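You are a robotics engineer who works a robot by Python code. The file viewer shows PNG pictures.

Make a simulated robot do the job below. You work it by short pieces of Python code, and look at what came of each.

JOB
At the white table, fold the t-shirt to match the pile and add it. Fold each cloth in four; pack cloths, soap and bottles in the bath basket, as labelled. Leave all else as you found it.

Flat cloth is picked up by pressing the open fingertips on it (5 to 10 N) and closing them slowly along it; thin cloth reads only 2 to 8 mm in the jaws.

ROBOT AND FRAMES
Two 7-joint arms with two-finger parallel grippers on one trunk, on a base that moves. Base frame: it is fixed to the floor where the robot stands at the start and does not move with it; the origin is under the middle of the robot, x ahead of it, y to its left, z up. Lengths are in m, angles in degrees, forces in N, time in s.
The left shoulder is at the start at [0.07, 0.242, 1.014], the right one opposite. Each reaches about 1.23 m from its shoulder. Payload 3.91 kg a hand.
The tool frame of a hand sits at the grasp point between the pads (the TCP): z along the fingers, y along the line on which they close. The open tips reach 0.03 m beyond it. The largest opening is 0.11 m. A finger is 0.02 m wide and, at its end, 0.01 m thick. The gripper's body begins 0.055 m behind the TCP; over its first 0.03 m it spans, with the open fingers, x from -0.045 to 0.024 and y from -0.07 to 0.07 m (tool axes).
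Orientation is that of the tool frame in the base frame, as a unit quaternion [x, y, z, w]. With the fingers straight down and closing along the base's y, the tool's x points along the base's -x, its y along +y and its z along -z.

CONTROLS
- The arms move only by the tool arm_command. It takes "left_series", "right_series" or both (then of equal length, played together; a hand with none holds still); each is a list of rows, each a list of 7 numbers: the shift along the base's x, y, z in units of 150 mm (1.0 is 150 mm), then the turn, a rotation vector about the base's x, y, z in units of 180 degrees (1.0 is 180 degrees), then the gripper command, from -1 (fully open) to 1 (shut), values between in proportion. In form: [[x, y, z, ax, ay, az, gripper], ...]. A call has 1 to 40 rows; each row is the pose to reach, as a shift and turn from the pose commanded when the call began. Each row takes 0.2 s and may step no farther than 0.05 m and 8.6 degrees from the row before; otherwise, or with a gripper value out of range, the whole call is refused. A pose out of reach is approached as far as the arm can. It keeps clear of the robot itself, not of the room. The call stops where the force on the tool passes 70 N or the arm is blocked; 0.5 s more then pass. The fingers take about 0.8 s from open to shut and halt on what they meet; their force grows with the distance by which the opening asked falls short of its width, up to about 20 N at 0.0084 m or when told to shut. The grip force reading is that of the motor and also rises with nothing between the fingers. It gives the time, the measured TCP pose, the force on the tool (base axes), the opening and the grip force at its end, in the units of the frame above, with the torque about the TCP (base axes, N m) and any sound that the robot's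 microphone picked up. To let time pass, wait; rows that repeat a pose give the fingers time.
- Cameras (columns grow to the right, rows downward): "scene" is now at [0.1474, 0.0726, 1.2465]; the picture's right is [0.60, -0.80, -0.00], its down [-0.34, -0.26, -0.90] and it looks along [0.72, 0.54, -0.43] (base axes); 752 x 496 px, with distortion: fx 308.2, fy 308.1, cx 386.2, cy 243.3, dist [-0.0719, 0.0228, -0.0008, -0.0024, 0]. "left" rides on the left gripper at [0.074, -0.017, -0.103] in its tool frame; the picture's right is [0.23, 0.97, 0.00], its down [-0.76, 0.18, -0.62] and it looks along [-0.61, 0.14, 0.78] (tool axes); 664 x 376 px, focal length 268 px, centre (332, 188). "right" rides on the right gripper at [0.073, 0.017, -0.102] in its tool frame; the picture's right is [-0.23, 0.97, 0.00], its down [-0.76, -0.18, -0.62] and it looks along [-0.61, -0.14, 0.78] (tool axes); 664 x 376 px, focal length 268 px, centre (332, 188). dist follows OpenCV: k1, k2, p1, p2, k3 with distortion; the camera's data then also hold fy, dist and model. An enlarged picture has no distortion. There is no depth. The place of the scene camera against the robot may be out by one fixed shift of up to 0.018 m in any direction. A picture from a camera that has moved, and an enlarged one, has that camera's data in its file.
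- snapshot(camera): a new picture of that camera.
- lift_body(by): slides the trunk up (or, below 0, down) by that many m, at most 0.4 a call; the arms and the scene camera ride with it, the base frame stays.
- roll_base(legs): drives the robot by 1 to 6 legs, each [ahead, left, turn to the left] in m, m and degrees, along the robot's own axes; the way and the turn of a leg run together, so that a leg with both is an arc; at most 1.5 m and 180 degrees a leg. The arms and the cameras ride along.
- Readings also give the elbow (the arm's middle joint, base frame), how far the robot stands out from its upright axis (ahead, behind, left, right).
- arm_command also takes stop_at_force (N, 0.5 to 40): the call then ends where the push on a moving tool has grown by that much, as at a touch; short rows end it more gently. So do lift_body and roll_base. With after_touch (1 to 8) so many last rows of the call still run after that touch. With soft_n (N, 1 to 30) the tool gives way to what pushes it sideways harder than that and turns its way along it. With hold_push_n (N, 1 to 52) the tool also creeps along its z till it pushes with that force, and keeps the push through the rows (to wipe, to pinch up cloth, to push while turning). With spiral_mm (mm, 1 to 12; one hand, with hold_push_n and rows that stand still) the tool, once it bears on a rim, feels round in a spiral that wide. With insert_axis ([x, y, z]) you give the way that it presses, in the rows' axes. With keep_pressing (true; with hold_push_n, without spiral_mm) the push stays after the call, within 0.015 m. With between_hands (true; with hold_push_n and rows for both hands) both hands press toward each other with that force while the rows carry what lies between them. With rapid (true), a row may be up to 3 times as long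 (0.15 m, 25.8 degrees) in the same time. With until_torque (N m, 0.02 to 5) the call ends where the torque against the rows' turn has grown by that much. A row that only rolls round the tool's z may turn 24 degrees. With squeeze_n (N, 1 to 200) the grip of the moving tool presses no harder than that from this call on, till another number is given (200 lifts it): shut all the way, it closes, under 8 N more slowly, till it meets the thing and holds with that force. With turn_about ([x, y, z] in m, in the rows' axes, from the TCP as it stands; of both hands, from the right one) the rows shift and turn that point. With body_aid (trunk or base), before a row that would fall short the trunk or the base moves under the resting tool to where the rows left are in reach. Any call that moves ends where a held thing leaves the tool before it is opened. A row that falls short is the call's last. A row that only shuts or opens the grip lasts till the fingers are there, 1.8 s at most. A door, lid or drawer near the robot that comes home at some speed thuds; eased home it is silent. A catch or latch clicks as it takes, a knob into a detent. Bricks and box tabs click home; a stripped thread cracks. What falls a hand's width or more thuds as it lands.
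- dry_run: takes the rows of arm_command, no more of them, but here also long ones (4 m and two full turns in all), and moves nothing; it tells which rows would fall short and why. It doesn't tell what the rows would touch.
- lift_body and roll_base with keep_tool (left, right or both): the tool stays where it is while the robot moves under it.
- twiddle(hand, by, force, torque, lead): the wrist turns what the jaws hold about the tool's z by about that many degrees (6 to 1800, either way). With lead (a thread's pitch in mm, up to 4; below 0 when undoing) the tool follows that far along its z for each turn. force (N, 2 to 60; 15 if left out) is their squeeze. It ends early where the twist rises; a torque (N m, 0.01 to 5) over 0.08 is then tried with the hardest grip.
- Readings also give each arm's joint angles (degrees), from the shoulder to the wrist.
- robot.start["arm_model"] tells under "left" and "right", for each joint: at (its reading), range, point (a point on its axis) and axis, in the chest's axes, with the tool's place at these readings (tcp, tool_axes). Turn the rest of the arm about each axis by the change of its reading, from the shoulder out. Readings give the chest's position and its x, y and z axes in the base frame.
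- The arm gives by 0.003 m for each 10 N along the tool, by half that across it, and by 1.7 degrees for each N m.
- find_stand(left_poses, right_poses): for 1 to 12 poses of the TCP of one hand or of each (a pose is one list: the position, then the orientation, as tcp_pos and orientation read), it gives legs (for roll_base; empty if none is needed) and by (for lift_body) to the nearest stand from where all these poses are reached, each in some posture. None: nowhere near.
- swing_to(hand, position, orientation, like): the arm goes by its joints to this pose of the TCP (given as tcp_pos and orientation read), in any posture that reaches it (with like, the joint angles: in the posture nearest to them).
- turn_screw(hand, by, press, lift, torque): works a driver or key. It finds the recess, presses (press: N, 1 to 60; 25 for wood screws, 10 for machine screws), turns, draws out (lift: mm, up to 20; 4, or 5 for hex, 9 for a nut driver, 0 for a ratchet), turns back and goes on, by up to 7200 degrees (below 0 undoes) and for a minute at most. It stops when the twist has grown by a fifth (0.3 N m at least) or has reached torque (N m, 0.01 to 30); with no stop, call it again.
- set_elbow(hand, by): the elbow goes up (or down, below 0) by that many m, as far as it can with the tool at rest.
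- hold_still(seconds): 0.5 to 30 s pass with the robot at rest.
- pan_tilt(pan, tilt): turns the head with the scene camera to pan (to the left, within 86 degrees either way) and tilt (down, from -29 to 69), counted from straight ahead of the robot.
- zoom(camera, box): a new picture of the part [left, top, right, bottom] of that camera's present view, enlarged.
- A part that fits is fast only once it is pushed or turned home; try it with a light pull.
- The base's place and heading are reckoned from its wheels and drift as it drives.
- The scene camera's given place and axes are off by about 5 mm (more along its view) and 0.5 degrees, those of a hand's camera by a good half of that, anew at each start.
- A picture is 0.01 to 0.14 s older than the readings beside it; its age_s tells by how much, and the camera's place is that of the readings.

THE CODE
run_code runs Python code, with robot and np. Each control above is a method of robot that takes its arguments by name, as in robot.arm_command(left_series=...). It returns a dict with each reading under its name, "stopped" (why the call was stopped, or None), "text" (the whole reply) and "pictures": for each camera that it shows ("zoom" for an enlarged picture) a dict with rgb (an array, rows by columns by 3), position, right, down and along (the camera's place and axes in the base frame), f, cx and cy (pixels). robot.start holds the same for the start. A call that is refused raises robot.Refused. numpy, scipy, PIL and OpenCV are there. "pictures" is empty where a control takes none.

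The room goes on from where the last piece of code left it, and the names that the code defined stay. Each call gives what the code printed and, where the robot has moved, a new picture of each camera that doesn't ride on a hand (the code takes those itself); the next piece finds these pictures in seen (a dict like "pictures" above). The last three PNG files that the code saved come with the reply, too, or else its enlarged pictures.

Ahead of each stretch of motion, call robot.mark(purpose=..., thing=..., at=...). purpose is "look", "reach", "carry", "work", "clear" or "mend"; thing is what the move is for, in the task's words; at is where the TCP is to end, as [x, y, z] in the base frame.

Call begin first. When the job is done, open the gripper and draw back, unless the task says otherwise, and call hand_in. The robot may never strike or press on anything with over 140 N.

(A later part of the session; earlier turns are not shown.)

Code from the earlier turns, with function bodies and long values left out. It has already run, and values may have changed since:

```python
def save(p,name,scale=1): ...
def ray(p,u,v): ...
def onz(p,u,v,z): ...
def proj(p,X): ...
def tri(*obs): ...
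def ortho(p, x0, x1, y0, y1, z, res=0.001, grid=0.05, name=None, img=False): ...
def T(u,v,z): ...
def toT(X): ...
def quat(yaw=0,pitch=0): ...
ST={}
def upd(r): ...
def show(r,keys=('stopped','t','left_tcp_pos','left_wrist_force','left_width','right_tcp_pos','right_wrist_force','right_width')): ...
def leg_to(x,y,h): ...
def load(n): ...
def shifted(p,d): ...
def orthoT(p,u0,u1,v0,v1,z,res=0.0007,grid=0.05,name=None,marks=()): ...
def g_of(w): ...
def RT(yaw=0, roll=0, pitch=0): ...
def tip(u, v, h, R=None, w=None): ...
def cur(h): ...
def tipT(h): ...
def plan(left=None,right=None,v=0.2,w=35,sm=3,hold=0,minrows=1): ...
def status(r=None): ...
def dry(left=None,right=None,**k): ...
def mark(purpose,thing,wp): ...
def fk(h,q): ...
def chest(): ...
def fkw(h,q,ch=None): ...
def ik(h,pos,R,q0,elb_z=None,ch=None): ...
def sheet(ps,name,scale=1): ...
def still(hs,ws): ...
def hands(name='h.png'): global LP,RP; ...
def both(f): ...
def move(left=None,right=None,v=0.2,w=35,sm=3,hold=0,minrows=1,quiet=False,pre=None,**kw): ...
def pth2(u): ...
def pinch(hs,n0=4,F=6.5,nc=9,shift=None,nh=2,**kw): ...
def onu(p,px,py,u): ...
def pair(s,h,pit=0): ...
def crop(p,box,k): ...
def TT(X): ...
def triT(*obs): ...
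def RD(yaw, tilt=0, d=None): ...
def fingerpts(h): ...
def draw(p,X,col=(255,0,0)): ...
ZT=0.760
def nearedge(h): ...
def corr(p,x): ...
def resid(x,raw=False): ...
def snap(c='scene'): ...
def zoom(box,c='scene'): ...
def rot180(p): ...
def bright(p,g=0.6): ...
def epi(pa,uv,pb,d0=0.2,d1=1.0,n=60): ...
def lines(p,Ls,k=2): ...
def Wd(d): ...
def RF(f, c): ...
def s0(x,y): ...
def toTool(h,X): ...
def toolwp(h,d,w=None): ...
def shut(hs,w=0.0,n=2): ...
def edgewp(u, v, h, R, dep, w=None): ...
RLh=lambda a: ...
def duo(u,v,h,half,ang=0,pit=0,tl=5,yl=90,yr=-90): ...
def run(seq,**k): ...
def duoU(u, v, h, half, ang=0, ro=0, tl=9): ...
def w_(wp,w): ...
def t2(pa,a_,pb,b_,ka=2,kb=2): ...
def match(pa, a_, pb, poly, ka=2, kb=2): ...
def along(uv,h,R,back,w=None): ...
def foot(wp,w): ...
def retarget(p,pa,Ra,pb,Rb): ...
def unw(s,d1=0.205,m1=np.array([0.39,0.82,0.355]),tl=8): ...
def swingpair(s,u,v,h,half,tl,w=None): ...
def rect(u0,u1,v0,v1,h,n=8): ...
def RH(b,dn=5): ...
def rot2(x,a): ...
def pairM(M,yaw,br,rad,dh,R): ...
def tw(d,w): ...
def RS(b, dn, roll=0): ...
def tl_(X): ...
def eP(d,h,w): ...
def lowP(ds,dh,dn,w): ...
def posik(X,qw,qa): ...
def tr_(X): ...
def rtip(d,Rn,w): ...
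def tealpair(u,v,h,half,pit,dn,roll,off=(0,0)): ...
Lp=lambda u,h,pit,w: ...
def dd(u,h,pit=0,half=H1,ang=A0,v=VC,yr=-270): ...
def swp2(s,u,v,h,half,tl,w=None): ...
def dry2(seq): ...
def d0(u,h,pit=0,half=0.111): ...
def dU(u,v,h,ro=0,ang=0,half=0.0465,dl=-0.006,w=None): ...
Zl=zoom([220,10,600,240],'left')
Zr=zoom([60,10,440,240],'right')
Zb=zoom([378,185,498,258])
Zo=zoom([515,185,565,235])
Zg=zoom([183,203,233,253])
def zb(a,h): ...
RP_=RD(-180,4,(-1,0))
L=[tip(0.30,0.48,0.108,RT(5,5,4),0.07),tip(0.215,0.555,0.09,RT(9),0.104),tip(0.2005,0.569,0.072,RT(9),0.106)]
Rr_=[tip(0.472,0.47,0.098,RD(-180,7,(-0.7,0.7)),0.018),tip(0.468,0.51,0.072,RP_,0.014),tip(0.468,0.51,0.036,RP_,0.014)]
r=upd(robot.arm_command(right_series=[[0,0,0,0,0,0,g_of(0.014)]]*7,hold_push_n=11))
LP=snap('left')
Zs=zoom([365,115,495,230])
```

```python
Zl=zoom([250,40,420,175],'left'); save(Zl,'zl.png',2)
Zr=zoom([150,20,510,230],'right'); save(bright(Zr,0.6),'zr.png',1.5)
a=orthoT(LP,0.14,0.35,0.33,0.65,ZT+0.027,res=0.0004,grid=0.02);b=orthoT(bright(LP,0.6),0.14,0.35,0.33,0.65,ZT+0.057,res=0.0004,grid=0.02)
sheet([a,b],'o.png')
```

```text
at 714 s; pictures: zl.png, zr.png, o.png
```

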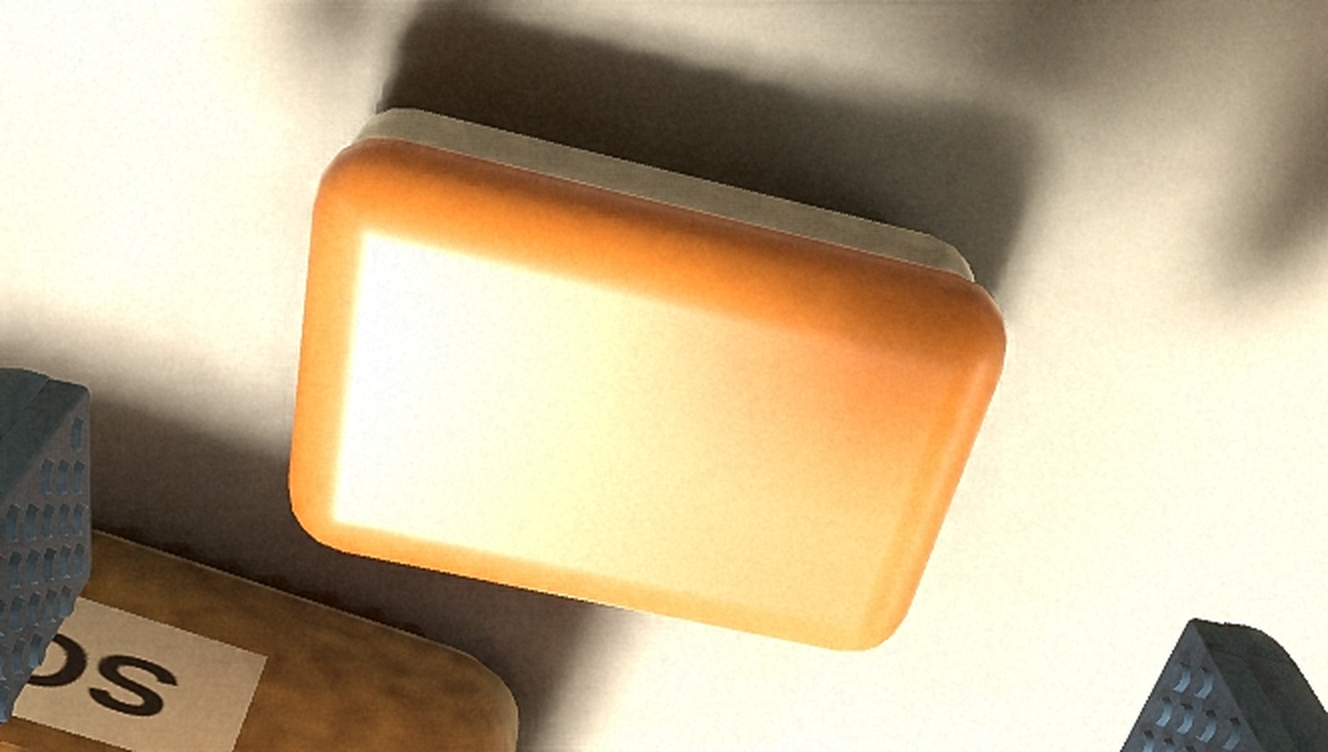

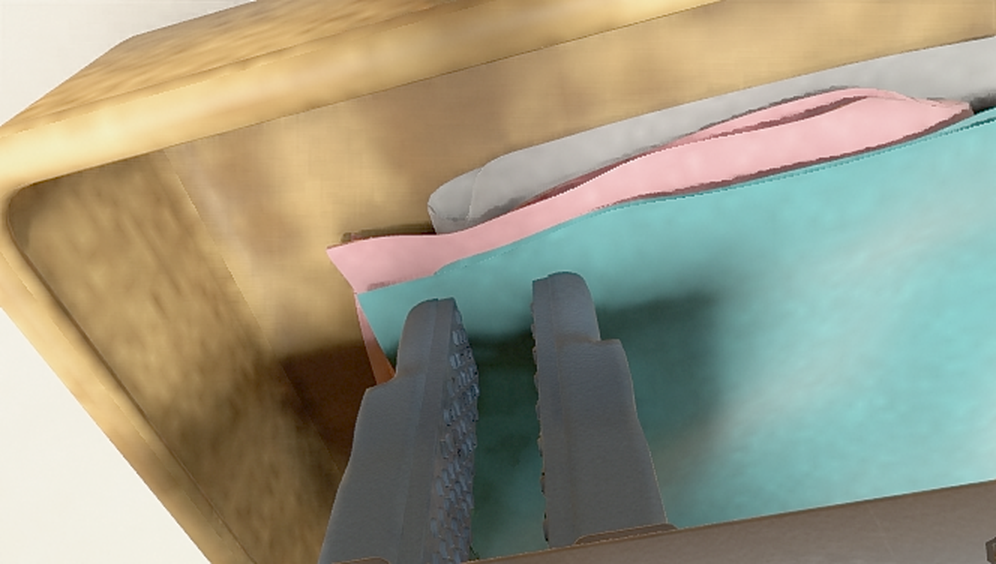

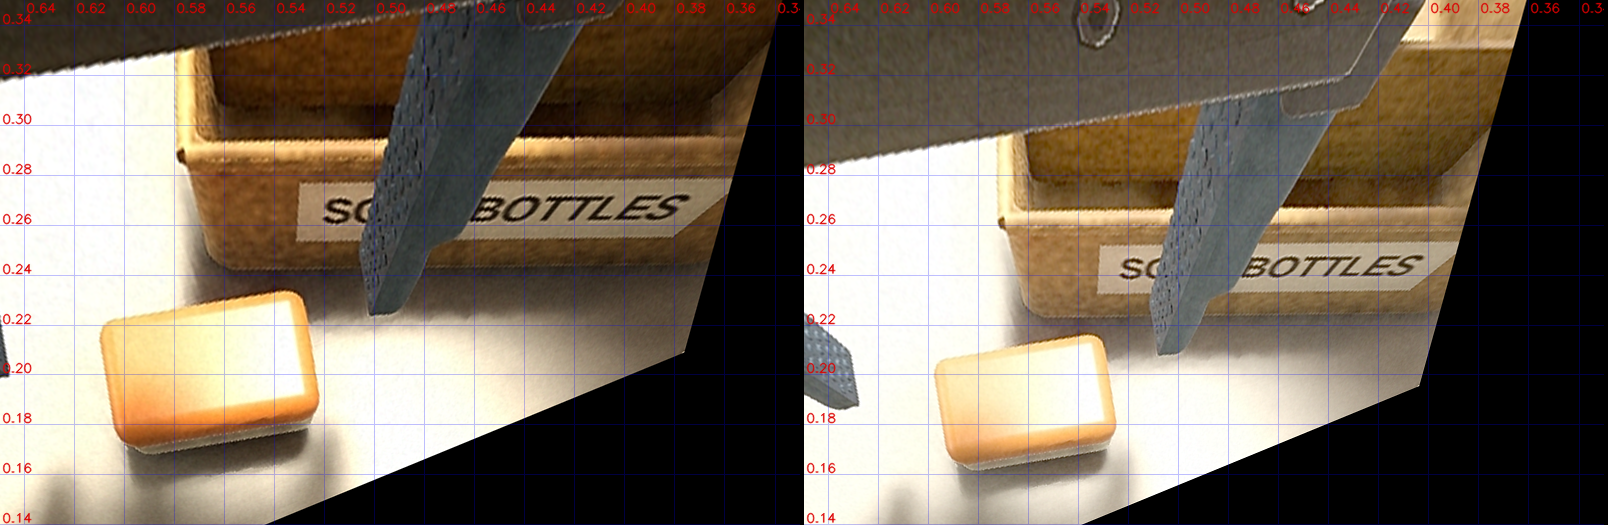

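```python
pl_=[(872,622),(335,518),(365,234),(945,370)]; ps_=[(160,583),(457,506),(512,640),(214,720)]
for a,b in zip(ps_,pl_): print(t2(Zb,a,Zl,b,2,2))
for h in(0.03,0.034,0.038):
    P=np.array([TT(onz(Zl,a[0]/2,a[1]/2,ZT+h)) for a in pl_]); print(h,P[:,:2].mean(0),np.linalg.norm(P[0]-P[1]),np.linalg.norm(P[3]-P[2]),np.linalg.norm(P[1]-P[2]),np.degrees(np.arctan2(*(P[1]+P[2]-P[0]-P[3])[[0,1]]*[1,-1])))
for a in[(410,108),(920,232)]: print('foot',TT(onz(Zl,a[0]/2,a[1]/2,ZT+0.003)))
for a in[(350,553),(830,647),(300,350),(960,500)]: print('sil',TT(onz(Zl,a[0]/2,a[1]/2,ZT+0.031)))
```

```text
(array([0.2149, 0.6052, 0.0324]), [0.0008, 0.0008])
(array([0.2324, 0.5353, 0.023 ]), [0.0007, 0.0007])
(array([0.1946, 0.5297, 0.0241]), [0.0011, 0.0011])
(array([0.1818, 0.5984, 0.0277]), [0.0003, 0.0003])
0.03 [0.20395 0.56685] 0.07169804739321706 0.06929480500008642 0.03620069060114739 9.63602623126486
0.034 [0.2023   0.566175] 0.06997178002595042 0.06766742199906833 0.03539519741433859 9.619727799698879
0.038 [0.20055  0.565525] 0.06834398290998267 0.06604006359778891 0.03458973836269944 9.595502762238636
foot [0.1847 0.5286 0.003 ]
foot [0.1739 0.5944 0.003 ]
sil [0.2313 0.5382 0.031 ]
sil [0.2204 0.6019 0.031 ]
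sil [0.2075 0.5257 0.031 ]
sil [0.1947 0.6072 0.031 ]
at 714 s; pictures: none, as the robot has not moved
```

```python
r=upd(robot.arm_command(right_series=[[0,0,0,0,0,0,g_of(0.014)]]*4,hold_push_n=12)); status(r)
RSo=RT(9.5)
L=[tip(0.202,0.567,0.066,RSo,0.102),tip(0.2028,0.5663,0.05,RSo,0.1),tip(0.2028,0.5663,0.028,RSo,0.098),tip(0.2028,0.5663,0.008,RSo,0.098)]
Rr_=[tip(0.466,0.505,0.085,RD(-185,3,(-1,0)),0.02),tip(0.39,0.39,0.135,RT(-212),0.035),tip(0.25,0.235,0.14,RT(-258),0.05),tip(0.206,0.19,0.122,RT(-270),0.05)]
dry(L,Rr_,v=[0.09,0.18,0.18,0.1],w=42)
mark('reach','soap',L[-1])
r=move(L,Rr_,v=[0.09,0.18,0.18,0.1],w=42,sm=3)
Zl=zoom([170,40,500,230],'left');Zr=zoom([230,30,450,210],'right'); save(Zl,'zl.png',1.5); save(Zr,'zr.png',2)
```

```text
left tip [0.2    0.5678 0.0716] F [-0.5, 0.0, -0.7] w 0.104 gf 0.0 q [83.5, 14.4, -111.1, 106.1, -104.0, 70.2, -75.0] elb [0.2  1.04 1.24]
right tip [0.4668 0.5088 0.017 ] F [-0.6, 1.5, 5.6] w 0.014 gf 0.1 q [78.4, 31.5, -105.3, 76.5, 87.5, -69.8, -133.9] elb [0.13 0.2  1.2 ]
19 rows: every row is in reach
left tip [0.203  0.5665 0.0079] F [-0.4, -0.2, -0.9] w 0.0979 gf 0.1 q [79.2, 13.3, -113.3, 101.3, -106.6, 67.4, -77.1] elb [0.19 1.03 1.2 ]
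right tip [0.2055 0.1898 0.1207] F [-0.1, 1.1, 0.8] w 0.0482 gf 0.1 q [83.2, 78.1, -105.8, 114.7, 78.4, -70.4, -51.5] elb [-0.19 -0.07  1.28]
at 720 s; pictures: scene, zl.png, zr.png
```

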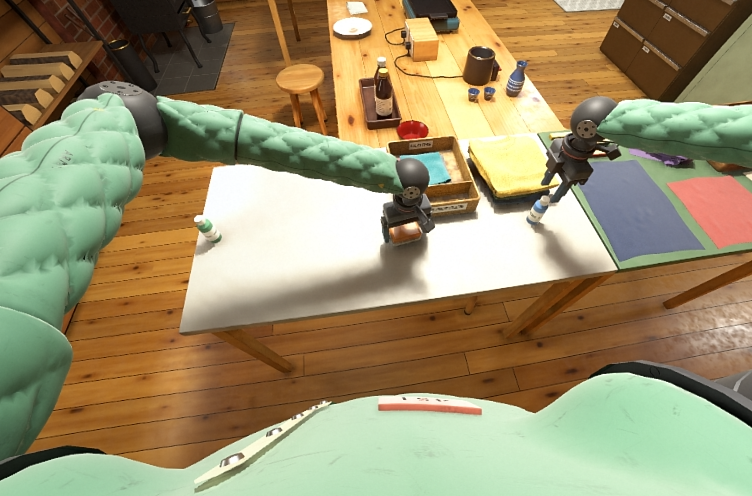

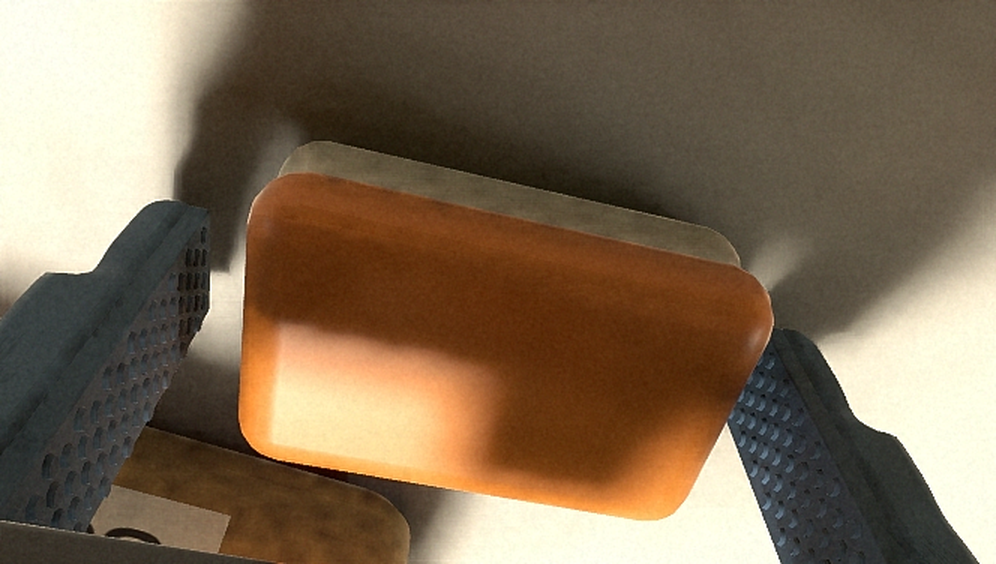

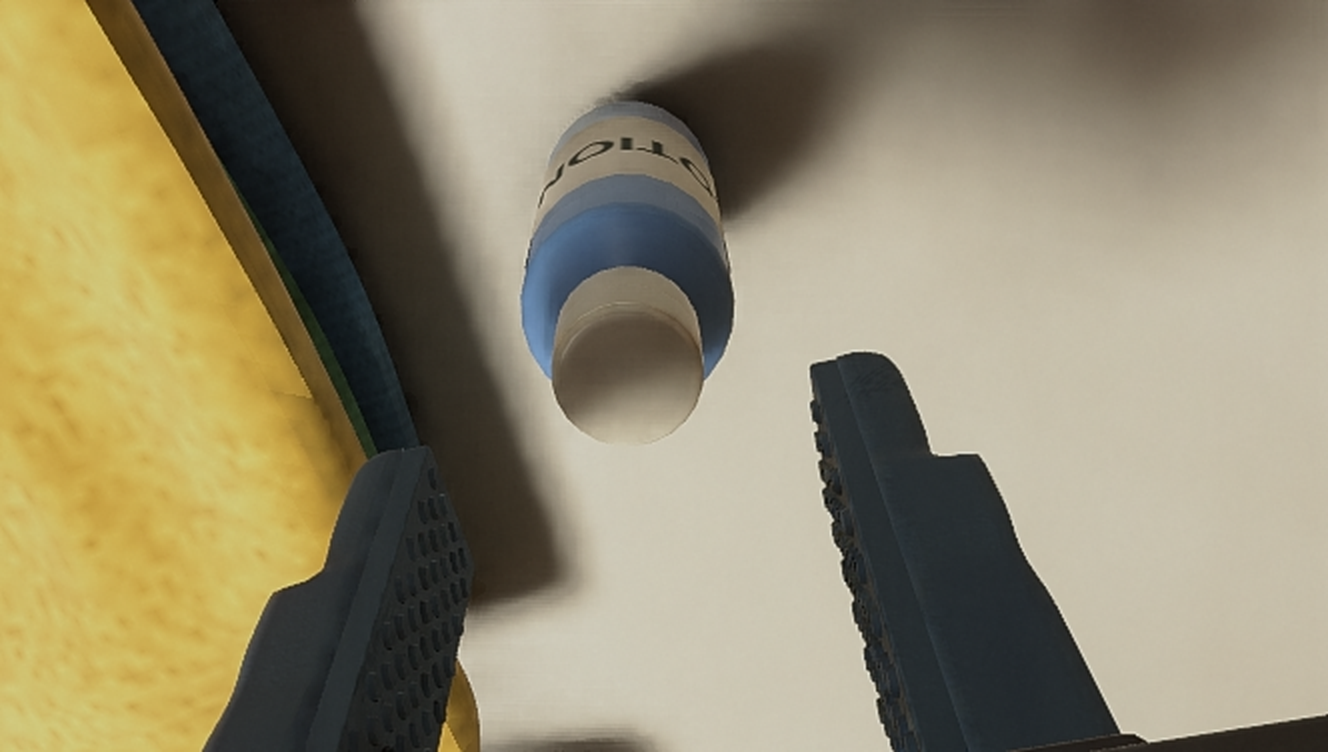

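```python
Zo2=zoom([515,185,565,235])
print('cap top',t2(Zo,(437,143),Zr,(628,374),1,2))
print('cap low rim, near cam',[TT(onz(Zr,627/2,266/2,ZT+h)) for h in(0.074,0.078,0.082)])
print('foot rim',TT(onz(Zr,630/2,100/2,ZT+0.002)))
a,b=onz(Zr,553/2,372/2,ZT+0.094),onz(Zr,703/2,372/2,ZT+0.094); print('cap dia',np.linalg.norm(a-b))
a,b=onz(Zr,521/2,300/2,ZT+0.066),onz(Zr,734/2,300/2,ZT+0.066); print('body dia',np.linalg.norm(a-b),TT((a+b)/2))
r=shut(['left'],0.0,2)
Zl=zoom([170,40,500,230],'left'); save(bright(Zl,0.7),'zl.png',1.5)
```

```text
cap top (array([0.2059, 0.1882, 0.0921]), [0.0016, 0.0016])
cap low rim, near cam [array([0.2023, 0.1773, 0.074 ]), array([0.202, 0.176, 0.078]), array([0.2017, 0.1747, 0.082 ])]
foot rim [0.1995 0.1684 0.002 ]
cap dia 0.02265011780373223
body dia 0.036270466647500686 [0.2041 0.1856 0.066 ]
left tip [0.203  0.5664 0.0076] F [-0.9, 0.4, 0.6] w 0.0817 gf 20.4 q [79.2, 13.2, -113.4, 101.3, -106.9, 67.3, -76.8] elb [0.19 1.03 1.2 ]
right tip [0.2054 0.1896 0.1207] F [0.1, 0.9, 1.4] w 0.0482 gf 0.0 q [83.2, 78.1, -105.8, 114.7, 78.4, -70.4, -51.6] elb [-0.19 -0.07  1.28]
at 721 s; pictures: scene, zl.png
```

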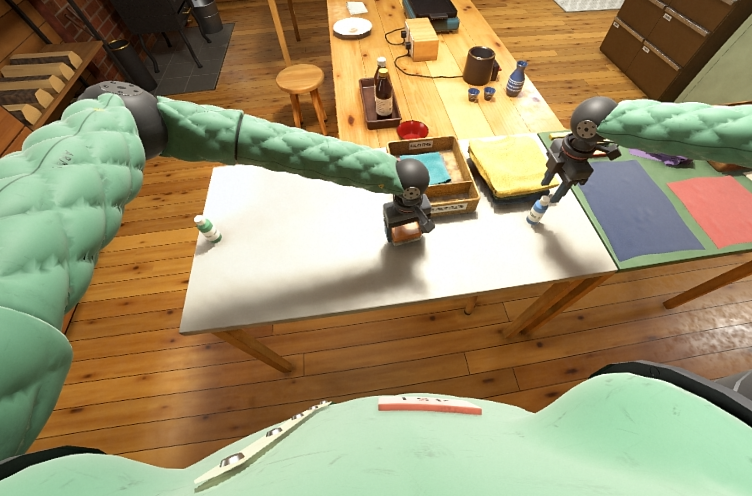

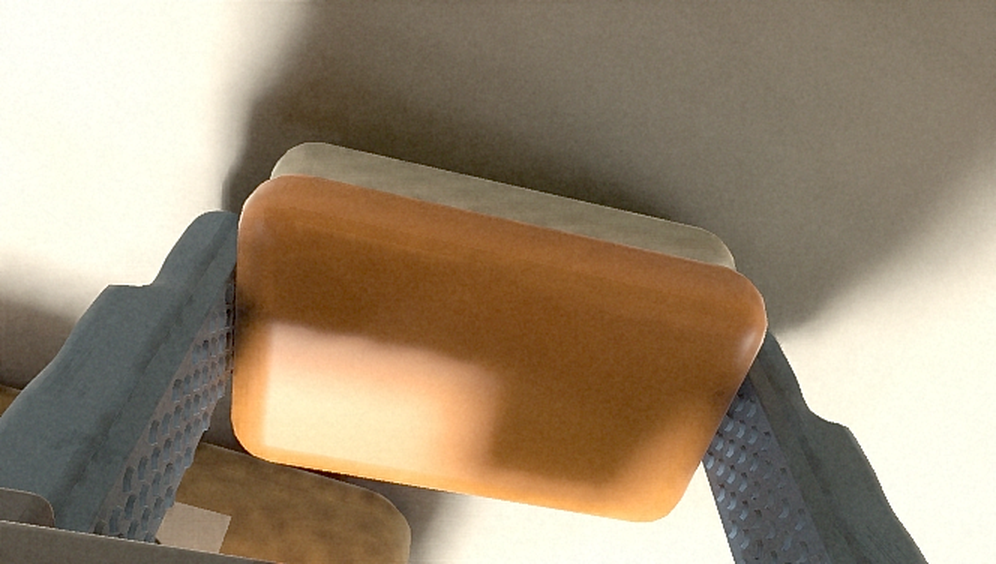

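```python
L=[tip(0.204,0.56,0.06,RT(8.5),0),tip(0.225,0.53,0.082,RT(6),0),tip(0.285,0.465,0.084,RT(1),0),tip(0.2985,0.453,0.074,RT(0.3),0)]
RLo=RT(-270)
Rr_=[tip(0.2045,0.188,0.115,RLo,0.044),tip(0.2042,0.1872,0.105,RLo,0.042),tip(0.2042,0.1872,0.088,RLo,0.04),tip(0.2042,0.1872,0.0768,RLo,0.04)]
mark('carry','soap',tip(0.2985,0.453,0.012,RT(0)))
r=move(L,Rr_,v=[0.09,0.11,0.11,0.06],w=30,sm=3)
LP=snap('left')
Zl=zoom([140,20,540,240],'left');Zr=zoom([230,30,450,210],'right'); save(bright(Zl,0.6),'zl.png',2); save(bright(Zr,0.8),'zr.png',1.2)
Zs=zoom([385,165,490,235]); save(bright(Zs,0.6),'z.png',1.5)
```

```text
left tip [0.2977 0.4529 0.074 ] F [-0.8, 0.3, -1.4] w 0.0817 gf 19.8 q [81.8, 2.5, -107.3, 84.2, -97.4, 71.3, -95.0] elb [0.2  0.93 1.22]
right tip [0.2041 0.1869 0.0769] F [0.0, 0.7, 1.9] w 0.0392 gf 0.1 q [79.6, 76.8, -106.5, 112.8, 76.0, -66.3, -50.6] elb [-0.18 -0.07  1.27]
at 724 s; pictures: scene, zl.png, zr.png, z.png
```

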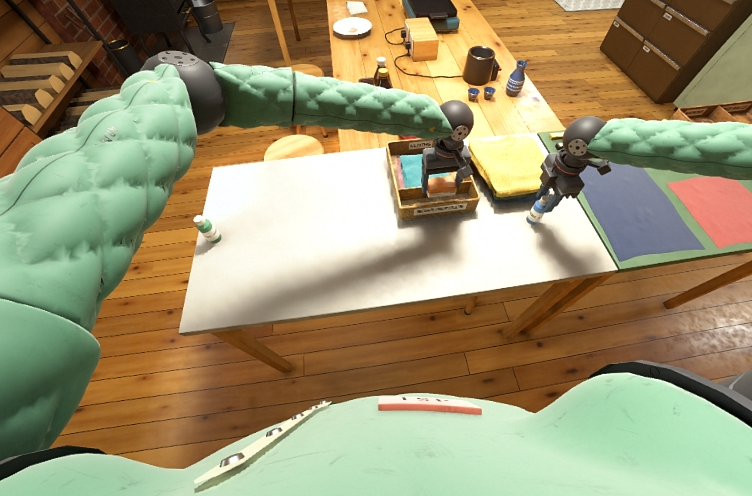

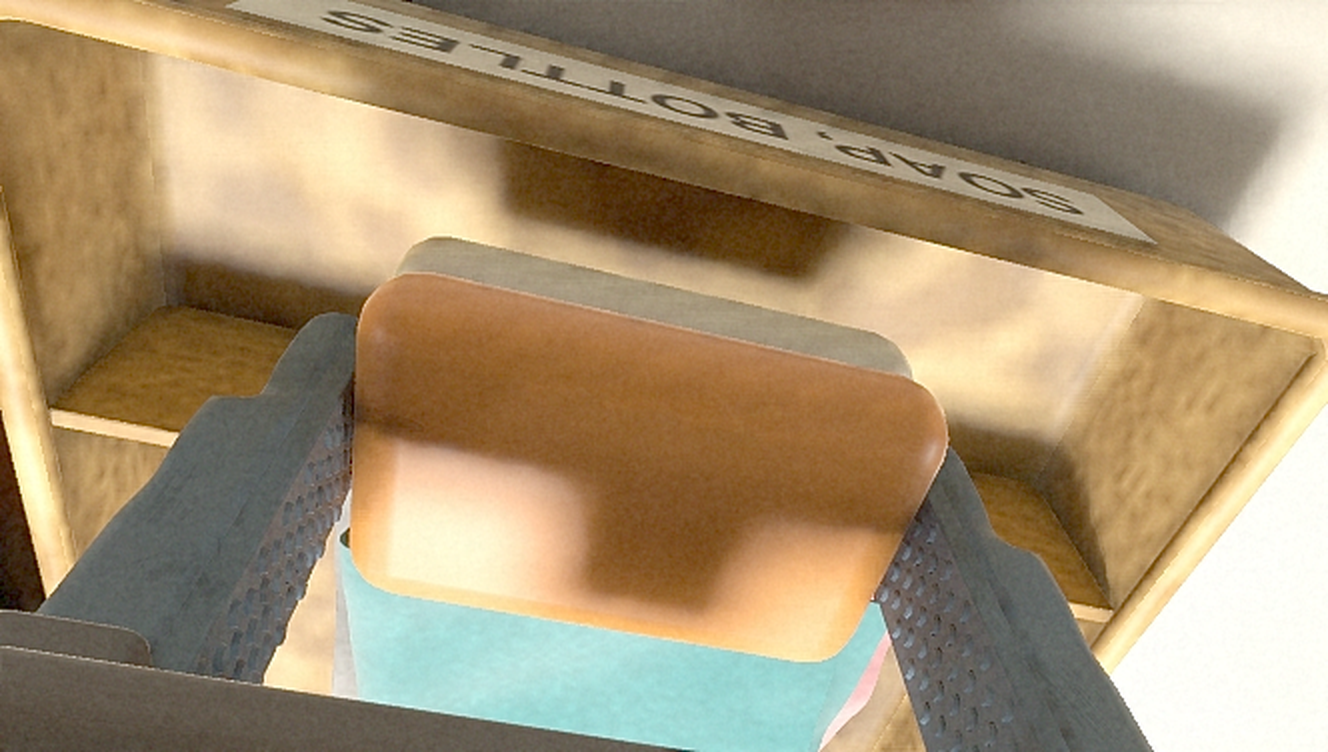

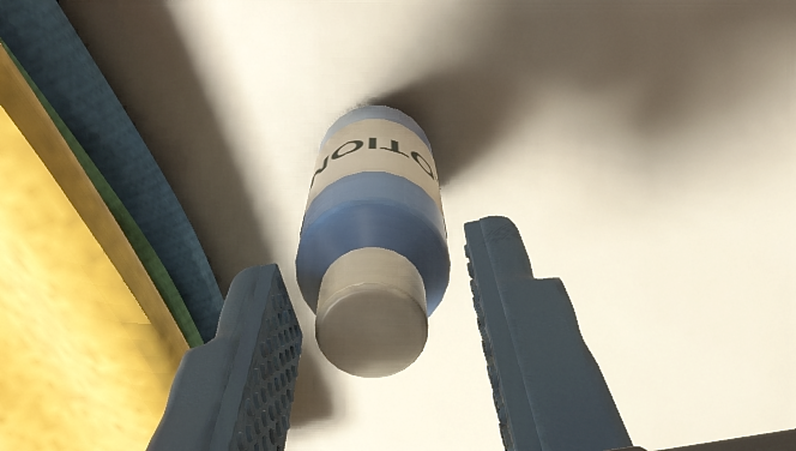

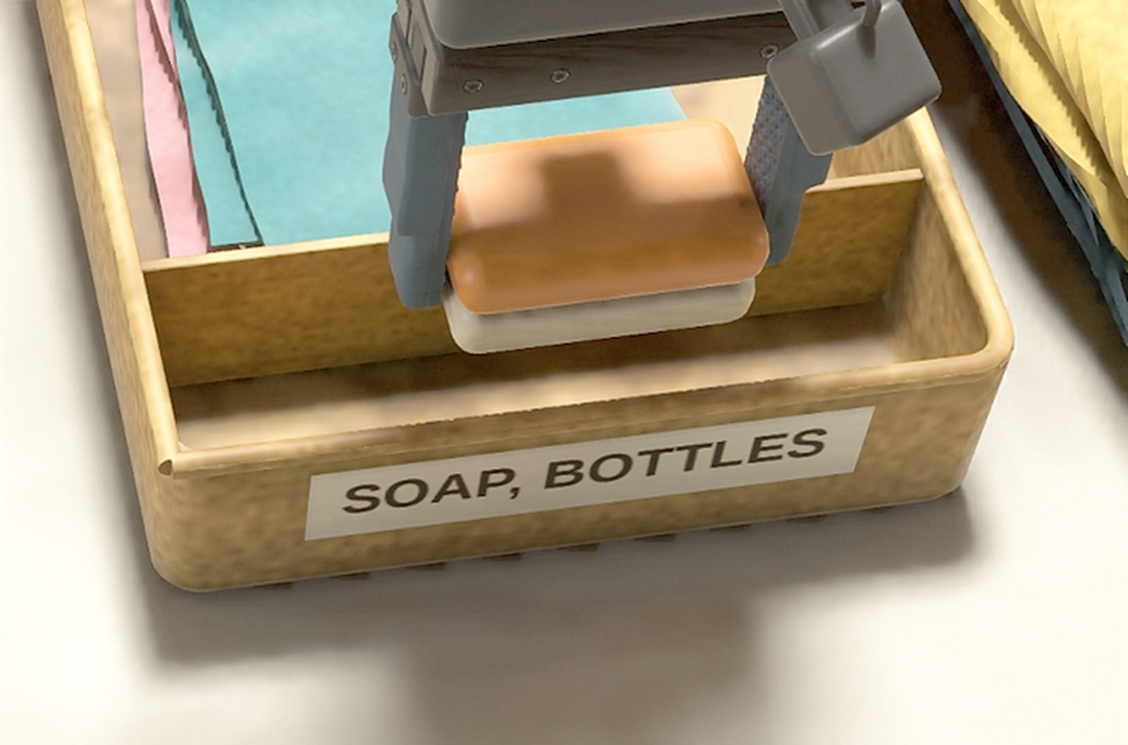

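```python
print('divider top L',t2(Zs,(144,270),Zl,(1112,611),1.5,2),'R',t2(Zs,(921,178),Zl,(52,410),1.5,2))
print('divider foot L',t2(Zs,(170,387),Zl,(1036,484),1.5,2),'R',t2(Zs,(882,301),Zl,(165,305),1.5,2))
def zl(a,h): return TT(onz(Zl,a[0]/2,a[1]/2,ZT+h)).round(4)
for h in(0.055,0.058):
    print(h,'rim inner',zl((160,52),h),zl((700,187),h),zl((1140,298),h),'div',zl((52,410),h),zl((1112,611),h))
for h in(0.003,0.005): print(h,'foot',zl((165,305),h),zl((1036,484),h),'ends',zl((162,100),h),zl((1130,315),h))
hb=0.074-0.0076
print('soap near foot',zl((450,237),hb+0.003),zl((870,331),hb+0.003),'lid near',zl((430,273),hb+0.018),zl((890,371),hb+0.018),'lid far',zl((400,592),hb+0.029),zl((800,660),hb+0.029))
print('cap centre in right tool',toTool('right',onz(Zr,371/1.2,331/1.2,ZT+0.093)))
```

```text
divider top L (array([0.3264, 0.5672, 0.0574]), [0.0002, 0.0002]) R (array([0.3224, 0.3529, 0.0644]), [0.0021, 0.0021])
divider foot L (array([0.3201, 0.5607, 0.0162]), [0.0014, 0.0014]) R (array([ 0.3331,  0.3458, -0.0006]), [0.0023, 0.0023])
0.055 rim inner [0.2633 0.3707 0.055 ] [0.2627 0.454  0.055 ] [0.2623 0.5336 0.055 ] div [0.3311 0.3451 0.055 ] [0.3284 0.5695 0.055 ]
0.058 rim inner [0.2626 0.3719 0.058 ] [0.262  0.4536 0.058 ] [0.2615 0.5316 0.058 ] div [0.329  0.3469 0.058 ] [0.3263 0.5669 0.058 ]
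0.003 foot [0.3317 0.3449 0.003 ] [0.3283 0.5703 0.003 ] ends [0.2859 0.3482 0.003 ] [0.2797 0.5677 0.003 ]
0.005 foot [0.3306 0.3458 0.005 ] [0.3272 0.569  0.005 ] ends [0.2853 0.349  0.005 ] [0.2792 0.5664 0.005 ]
soap near foot [0.275  0.4174 0.0694] [0.2739 0.4851 0.0694] lid near [0.275  0.4171 0.0844] [0.2736 0.4849 0.0844] lid far [0.3245 0.4189 0.0954] [0.3235 0.4875 0.0954]
cap centre in right tool [-0.0004 -0.0007 -0.0161]
at 724 s; pictures: none, as the robot has not moved
```

```python
RS0=RT(0.1)
L=[tip(0.2945,0.454,0.068,RS0,0),tip(0.2945,0.454,0.022,RS0,0)]
r=move(left=L,v=[0.03,0.06],sm=2,quiet=True); print(tipT('left'),ST['left_wrist_force'])
r=move(left=[tip(0.2945,0.454,0.009,RS0,0)],v=0.015,sm=1,stop_at_force=2.5)
r=shut(['right'],0.0,1)
Zl=zoom([140,20,540,240],'left'); save(bright(Zl,0.6),'zl.png',1.5)
Zs=zoom([385,165,490,235]); save(bright(Zs,0.6),'z.png',1.2)
```

```text
[0.2952 0.454  0.0218] [-0.5, -0.3, -1.8]
STOPPED stopped in row 5 (left hand): the force on the tool changed by as much as was asked; the commanded pose now lies on the row's line, as far along as the tool got
left tip [0.2947 0.4538 0.0126] F [0.3, 0.0, -0.6] w 0.0817 gf 20.2 q [78.5, 1.2, -110.1, 80.7, -99.3, 68.0, -96.4] elb [0.2  0.91 1.19]
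right tip [0.2045 0.1873 0.0769] F [0.1, 1.5, 1.9] w 0.0392 gf 0.1 q [79.6, 76.8, -106.5, 112.8, 76.0, -66.4, -50.6] elb [-0.18 -0.07  1.27]
left tip [0.2946 0.4539 0.0126] F [0.2, 0.2, -0.5] w 0.0817 gf 20.0 q [78.5, 1.2, -110.1, 80.6, -99.3, 68.0, -96.4] elb [0.2  0.91 1.19]
right tip [0.2046 0.1876 0.0781] F [0.2, 1.0, 4.4] w 0.022 gf 19.9 q [79.7, 76.8, -106.4, 112.8, 76.2, -66.5, -50.7] elb [-0.18 -0.07  1.27]
at 728 s; pictures: scene, zl.png, z.png
```

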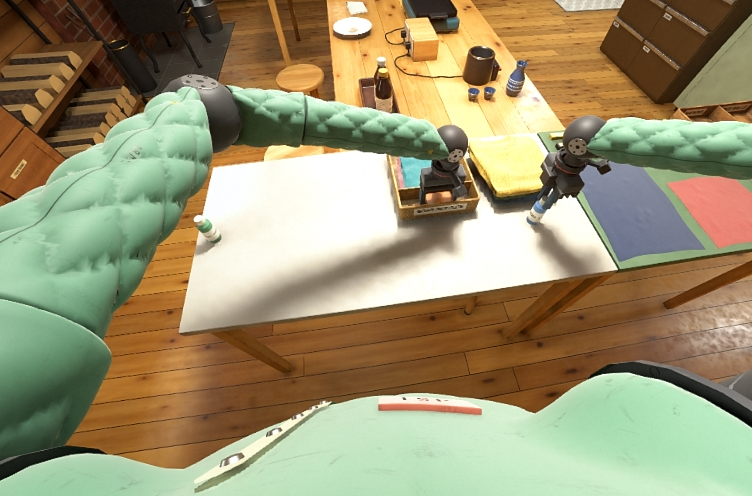

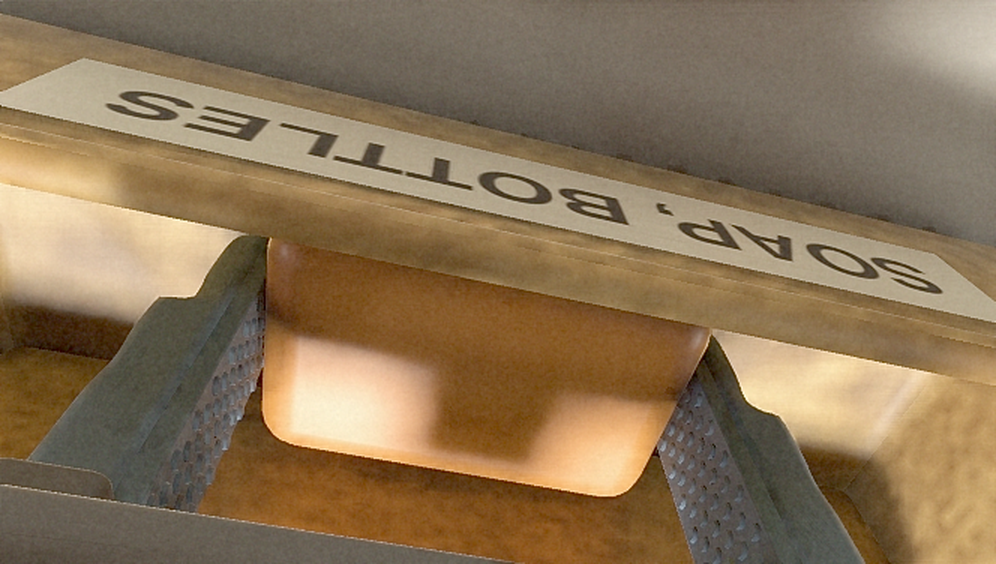

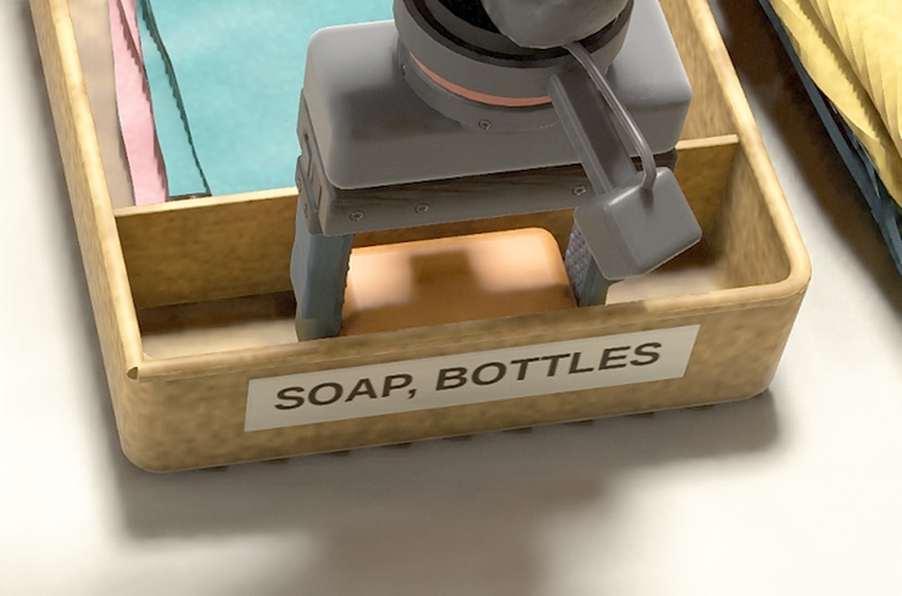

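```python
L=[tip(0.2946,0.454,0.05,RS0,0.096),tip(0.2946,0.475,0.11,RS0,0.09),tip(0.288,0.75,0.155,RT(2),0.065),tip(0.281,1.04,0.16,RT(5),0.05),tip(0.280,1.1045,0.135,RT(5),0.05)]
Rr_=[tip(0.2046,0.1876,0.11,RLo,0),tip(0.21,0.205,0.155,RLo,0),tip(0.25,0.31,0.165,RLo,0),tip(0.29,0.375,0.162,RLo,0),tip(0.296,0.383,0.15,RLo,0)]
dry(L,Rr_,v=[0.07,0.11,0.24,0.24,0.12])
mark('carry','lotion bottle',tip(0.296,0.383,0.083,RLo))
r=move(L,Rr_,v=[0.07,0.11,0.24,0.24,0.12],pre={'left':0.096,'right':0.0})
Zl=zoom([230,30,450,210],'left');Zr=zoom([150,0,510,210],'right'); save(bright(Zl,0.9),'zl.png',2); save(bright(Zr,0.7),'zr.png',2)
Zs=zoom([385,150,500,235]); save(bright(Zs,0.6),'z.png',1.5)
```

```text
24 rows: every row is in reach
left tip [0.2795 1.1049 0.1355] F [0.1, 0.1, -0.1] w 0.0508 gf 0.0 q [92.8, 65.7, -114.9, 110.9, -97.4, 68.2, -128.3] elb [-0.08  1.42  1.31]
right tip [0.2952 0.3824 0.1488] F [0.3, 0.7, 0.7] w 0.022 gf 20.3 q [83.7, 58.4, -101.9, 111.5, 79.9, -75.0, -35.2] elb [-0.02  0.01  1.27]
at 734 s; pictures: scene, zl.png, zr.png, z.png
```

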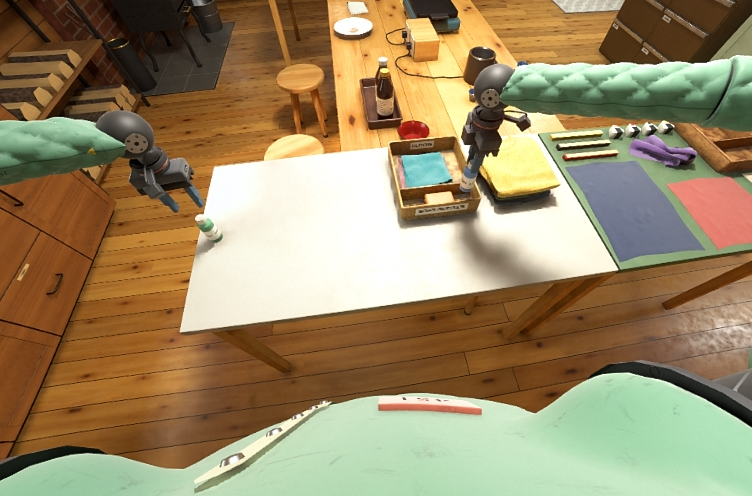

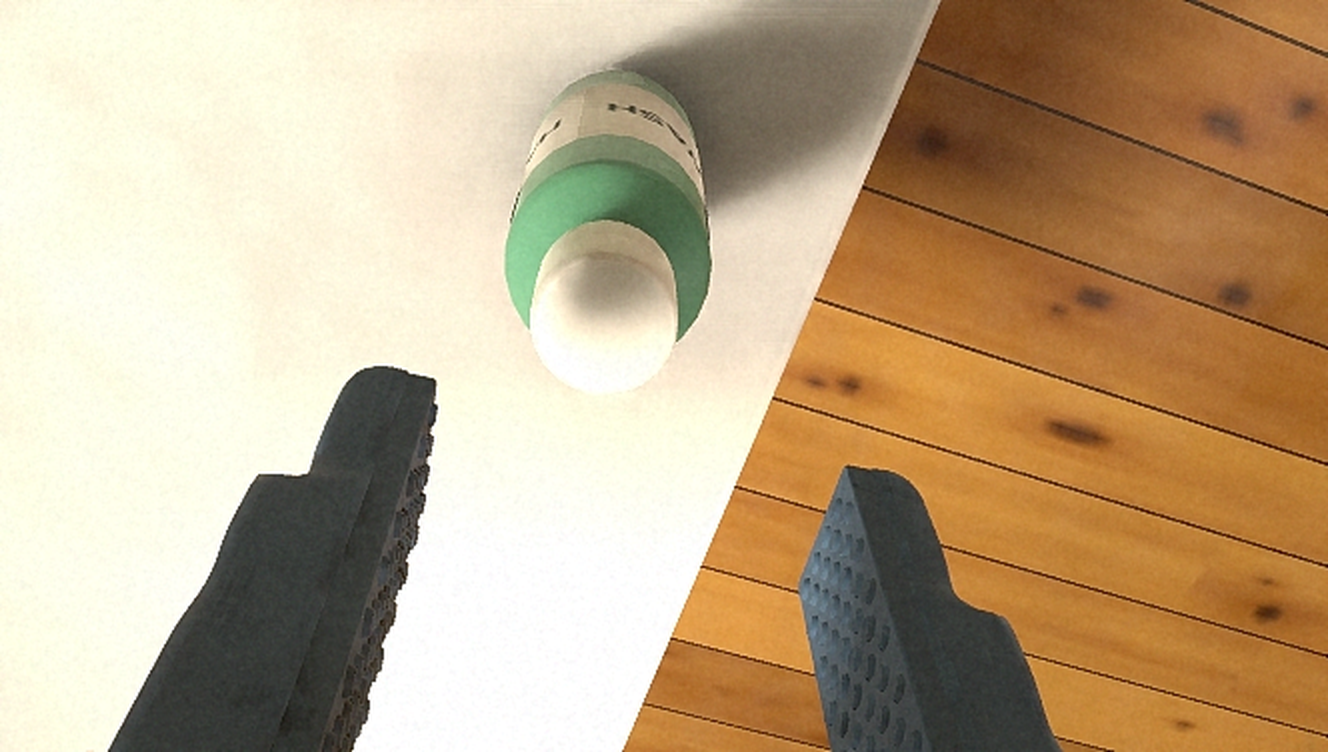

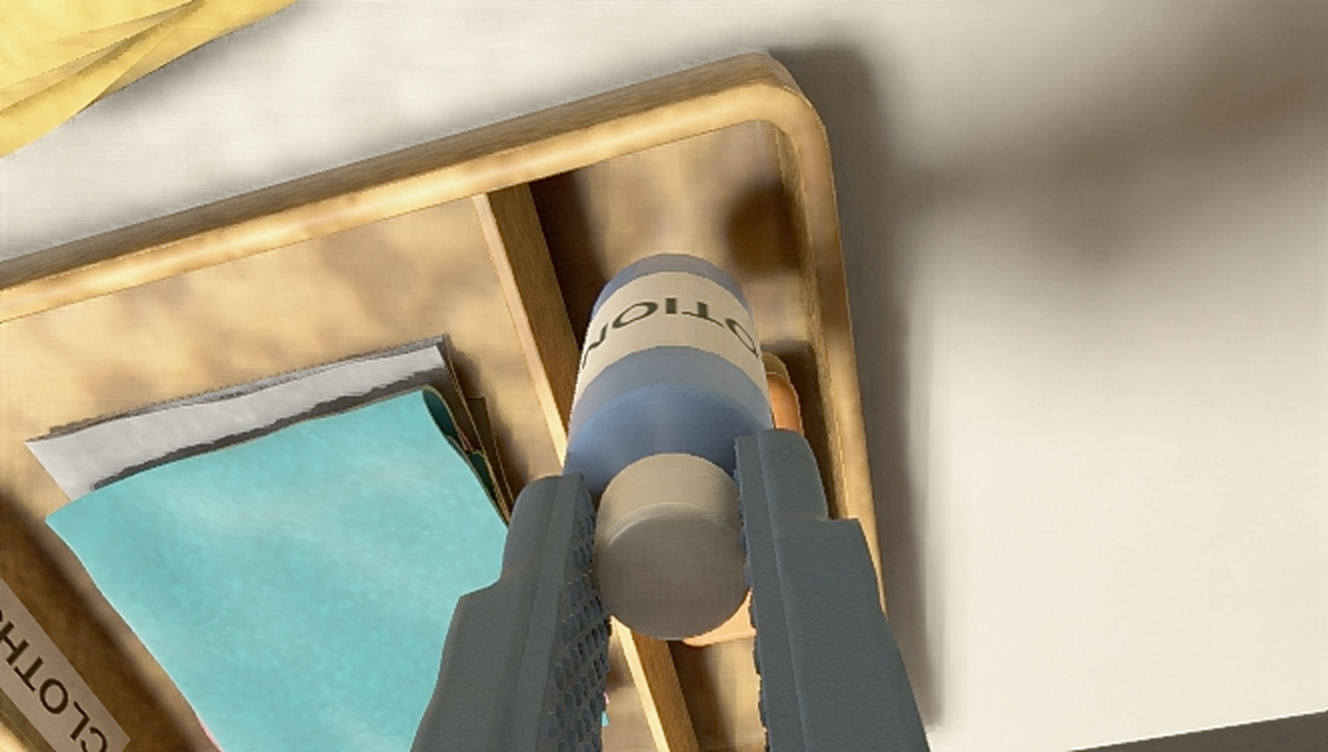

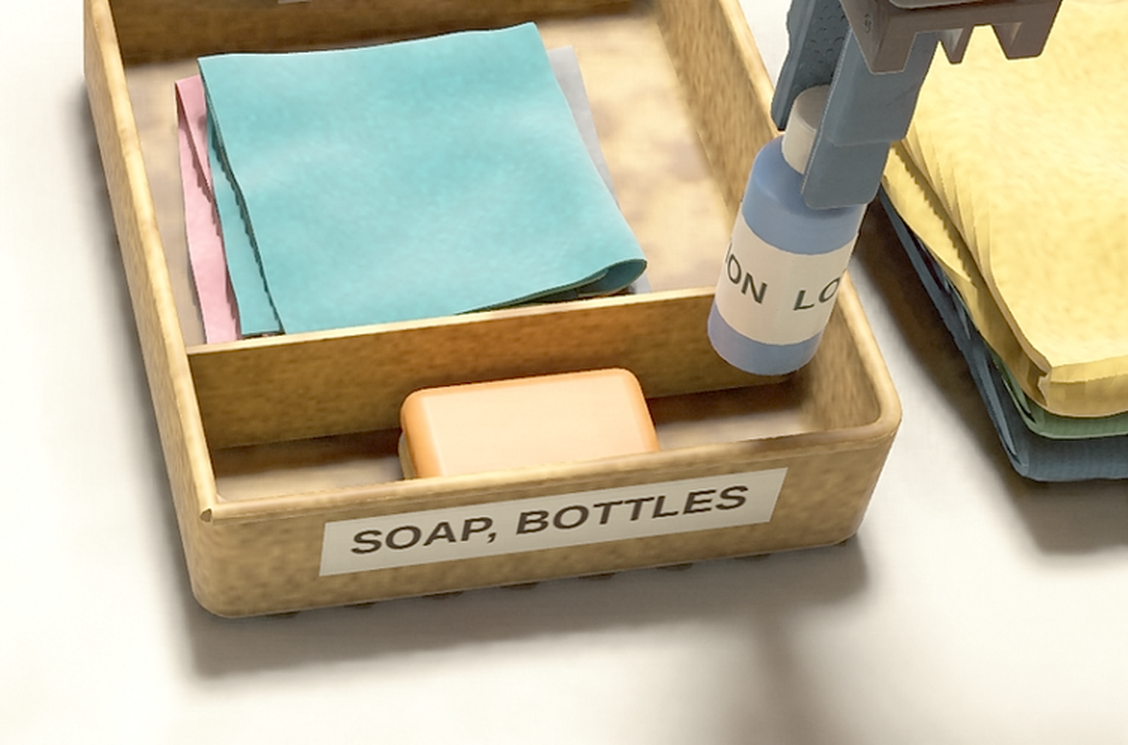

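```python
Zg=zoom([183,203,233,253]); save(Zg,'zg.png',1.5)
def zr(a,h): return TT(onz(Zr,a[0]/2,a[1]/2,ZT+h)).round(4)
print('right rim inner',zr((650,148),0.057),'front rim',zr((800,200),0.057),'divider',zr((520,290),0.057),'soap foot',zr((772,353),0.008))
print('lotion foot rim',zr((668,254),0.1488-0.078+0.002))
print('hair foot rim',zl((615,70),0.002))
for h in(0.09,0.10,0.11):
    a,b=zl((530,322),h),zl((677,322),h); print(h,zl((604,323),h),np.linalg.norm(a-b), (proj(Zg,T(*zl((604,323),h)[:2],ZT+h))[0]*1.5).round())
a,b=zl((504,262),0.072),zl((712,262),0.072); print((a+b)/2,np.linalg.norm(a-b))
```

```text
right rim inner [0.2902 0.3463 0.057 ] front rim [0.2613 0.3634 0.057 ] divider [0.3259 0.3673 0.057 ] soap foot [0.2718 0.4133 0.008 ]
lotion foot rim [0.2904 0.3635 0.0728]
hair foot rim [0.2573 1.0923 0.002 ]
0.09 [0.277  1.0984 0.09  ] 0.02400187492676347 [473. 240.]
0.1 [0.2731 1.0975 0.1   ] 0.022673552875542107 [444. 223.]
0.11 [0.2692 1.0965 0.11  ] 0.02131384526546067 [414. 205.]
[0.27335 1.0975  0.072  ] 0.036208424434100966
at 734 s; pictures: zg.png
```

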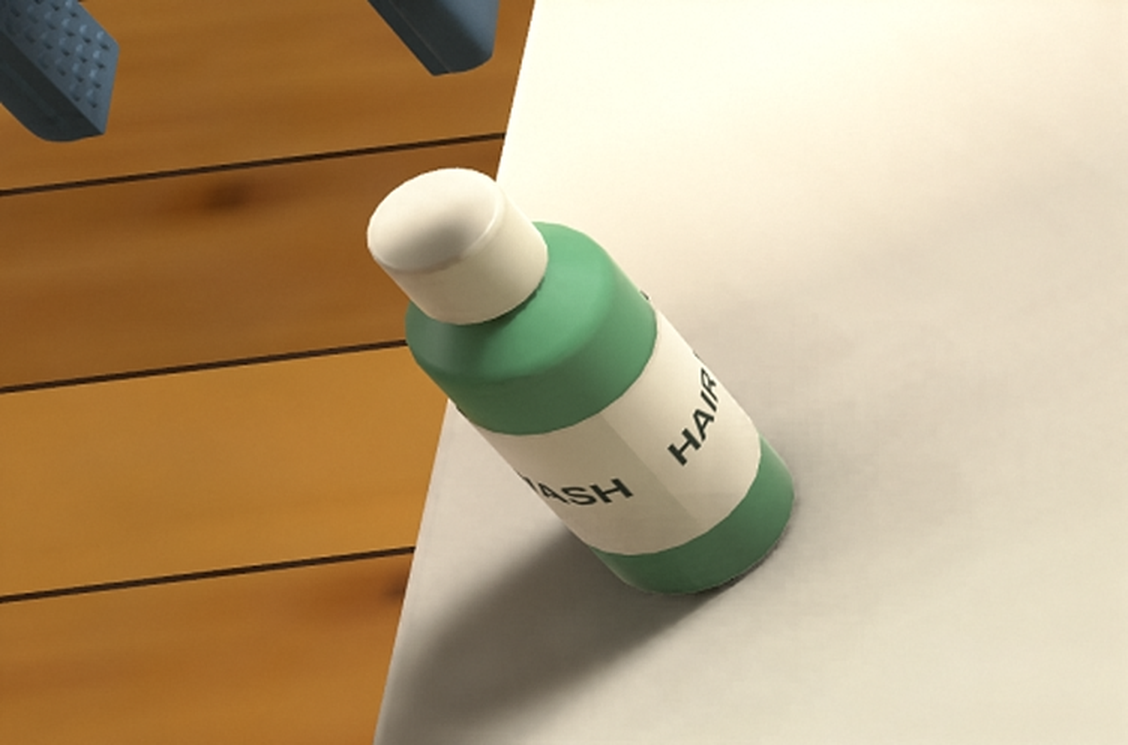

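```python
RHw=RT(5)
L=[tip(0.2755,1.098,0.112,RHw,0.046),tip(0.275,1.098,0.080,RHw,0.042)]
Rr_=[tip(0.2955,0.382,0.125,RLo,0),tip(0.2955,0.382,0.091,RLo,0)]
mark('carry','lotion bottle',tip(0.2955,0.382,0.083,RLo))
r=move(L,Rr_,v=0.06,sm=2,quiet=True); print(ST['right_wrist_force'],ST['left_wrist_force'])
r=move(right=[tip(0.2955,0.382,0.079,RLo,0)],v=0.015,sm=1,stop_at_force=2.5)
Zl=zoom([230,30,450,210],'left'); save(bright(Zl,0.9),'zl.png',1.2)
Zs=zoom([385,150,500,235]); save(bright(Zs,0.6),'z.png',1.2)
```

```text
[-0.1, 1.0, 0.8] [0.1, 0.1, 0.3]
STOPPED stopped in row 5 (right hand): the force on the tool changed by as much as was asked; the commanded pose now lies on the row's line, as far along as the tool got
left tip [0.2756 1.0974 0.0796] F [-0.3, 0.1, 0.2] w 0.0428 gf 0.0 q [88.2, 63.4, -115.7, 109.0, -100.8, 64.4, -126.4] elb [-0.06  1.41  1.29]
right tip [0.2964 0.3822 0.0831] F [0.5, 0.0, -0.1] w 0.022 gf 20.6 q [79.2, 56.5, -103.3, 108.3, 76.4, -70.7, -35.5] elb [-0.01  0.02  1.24]
at 737 s; pictures: scene, zl.png, z.png
```

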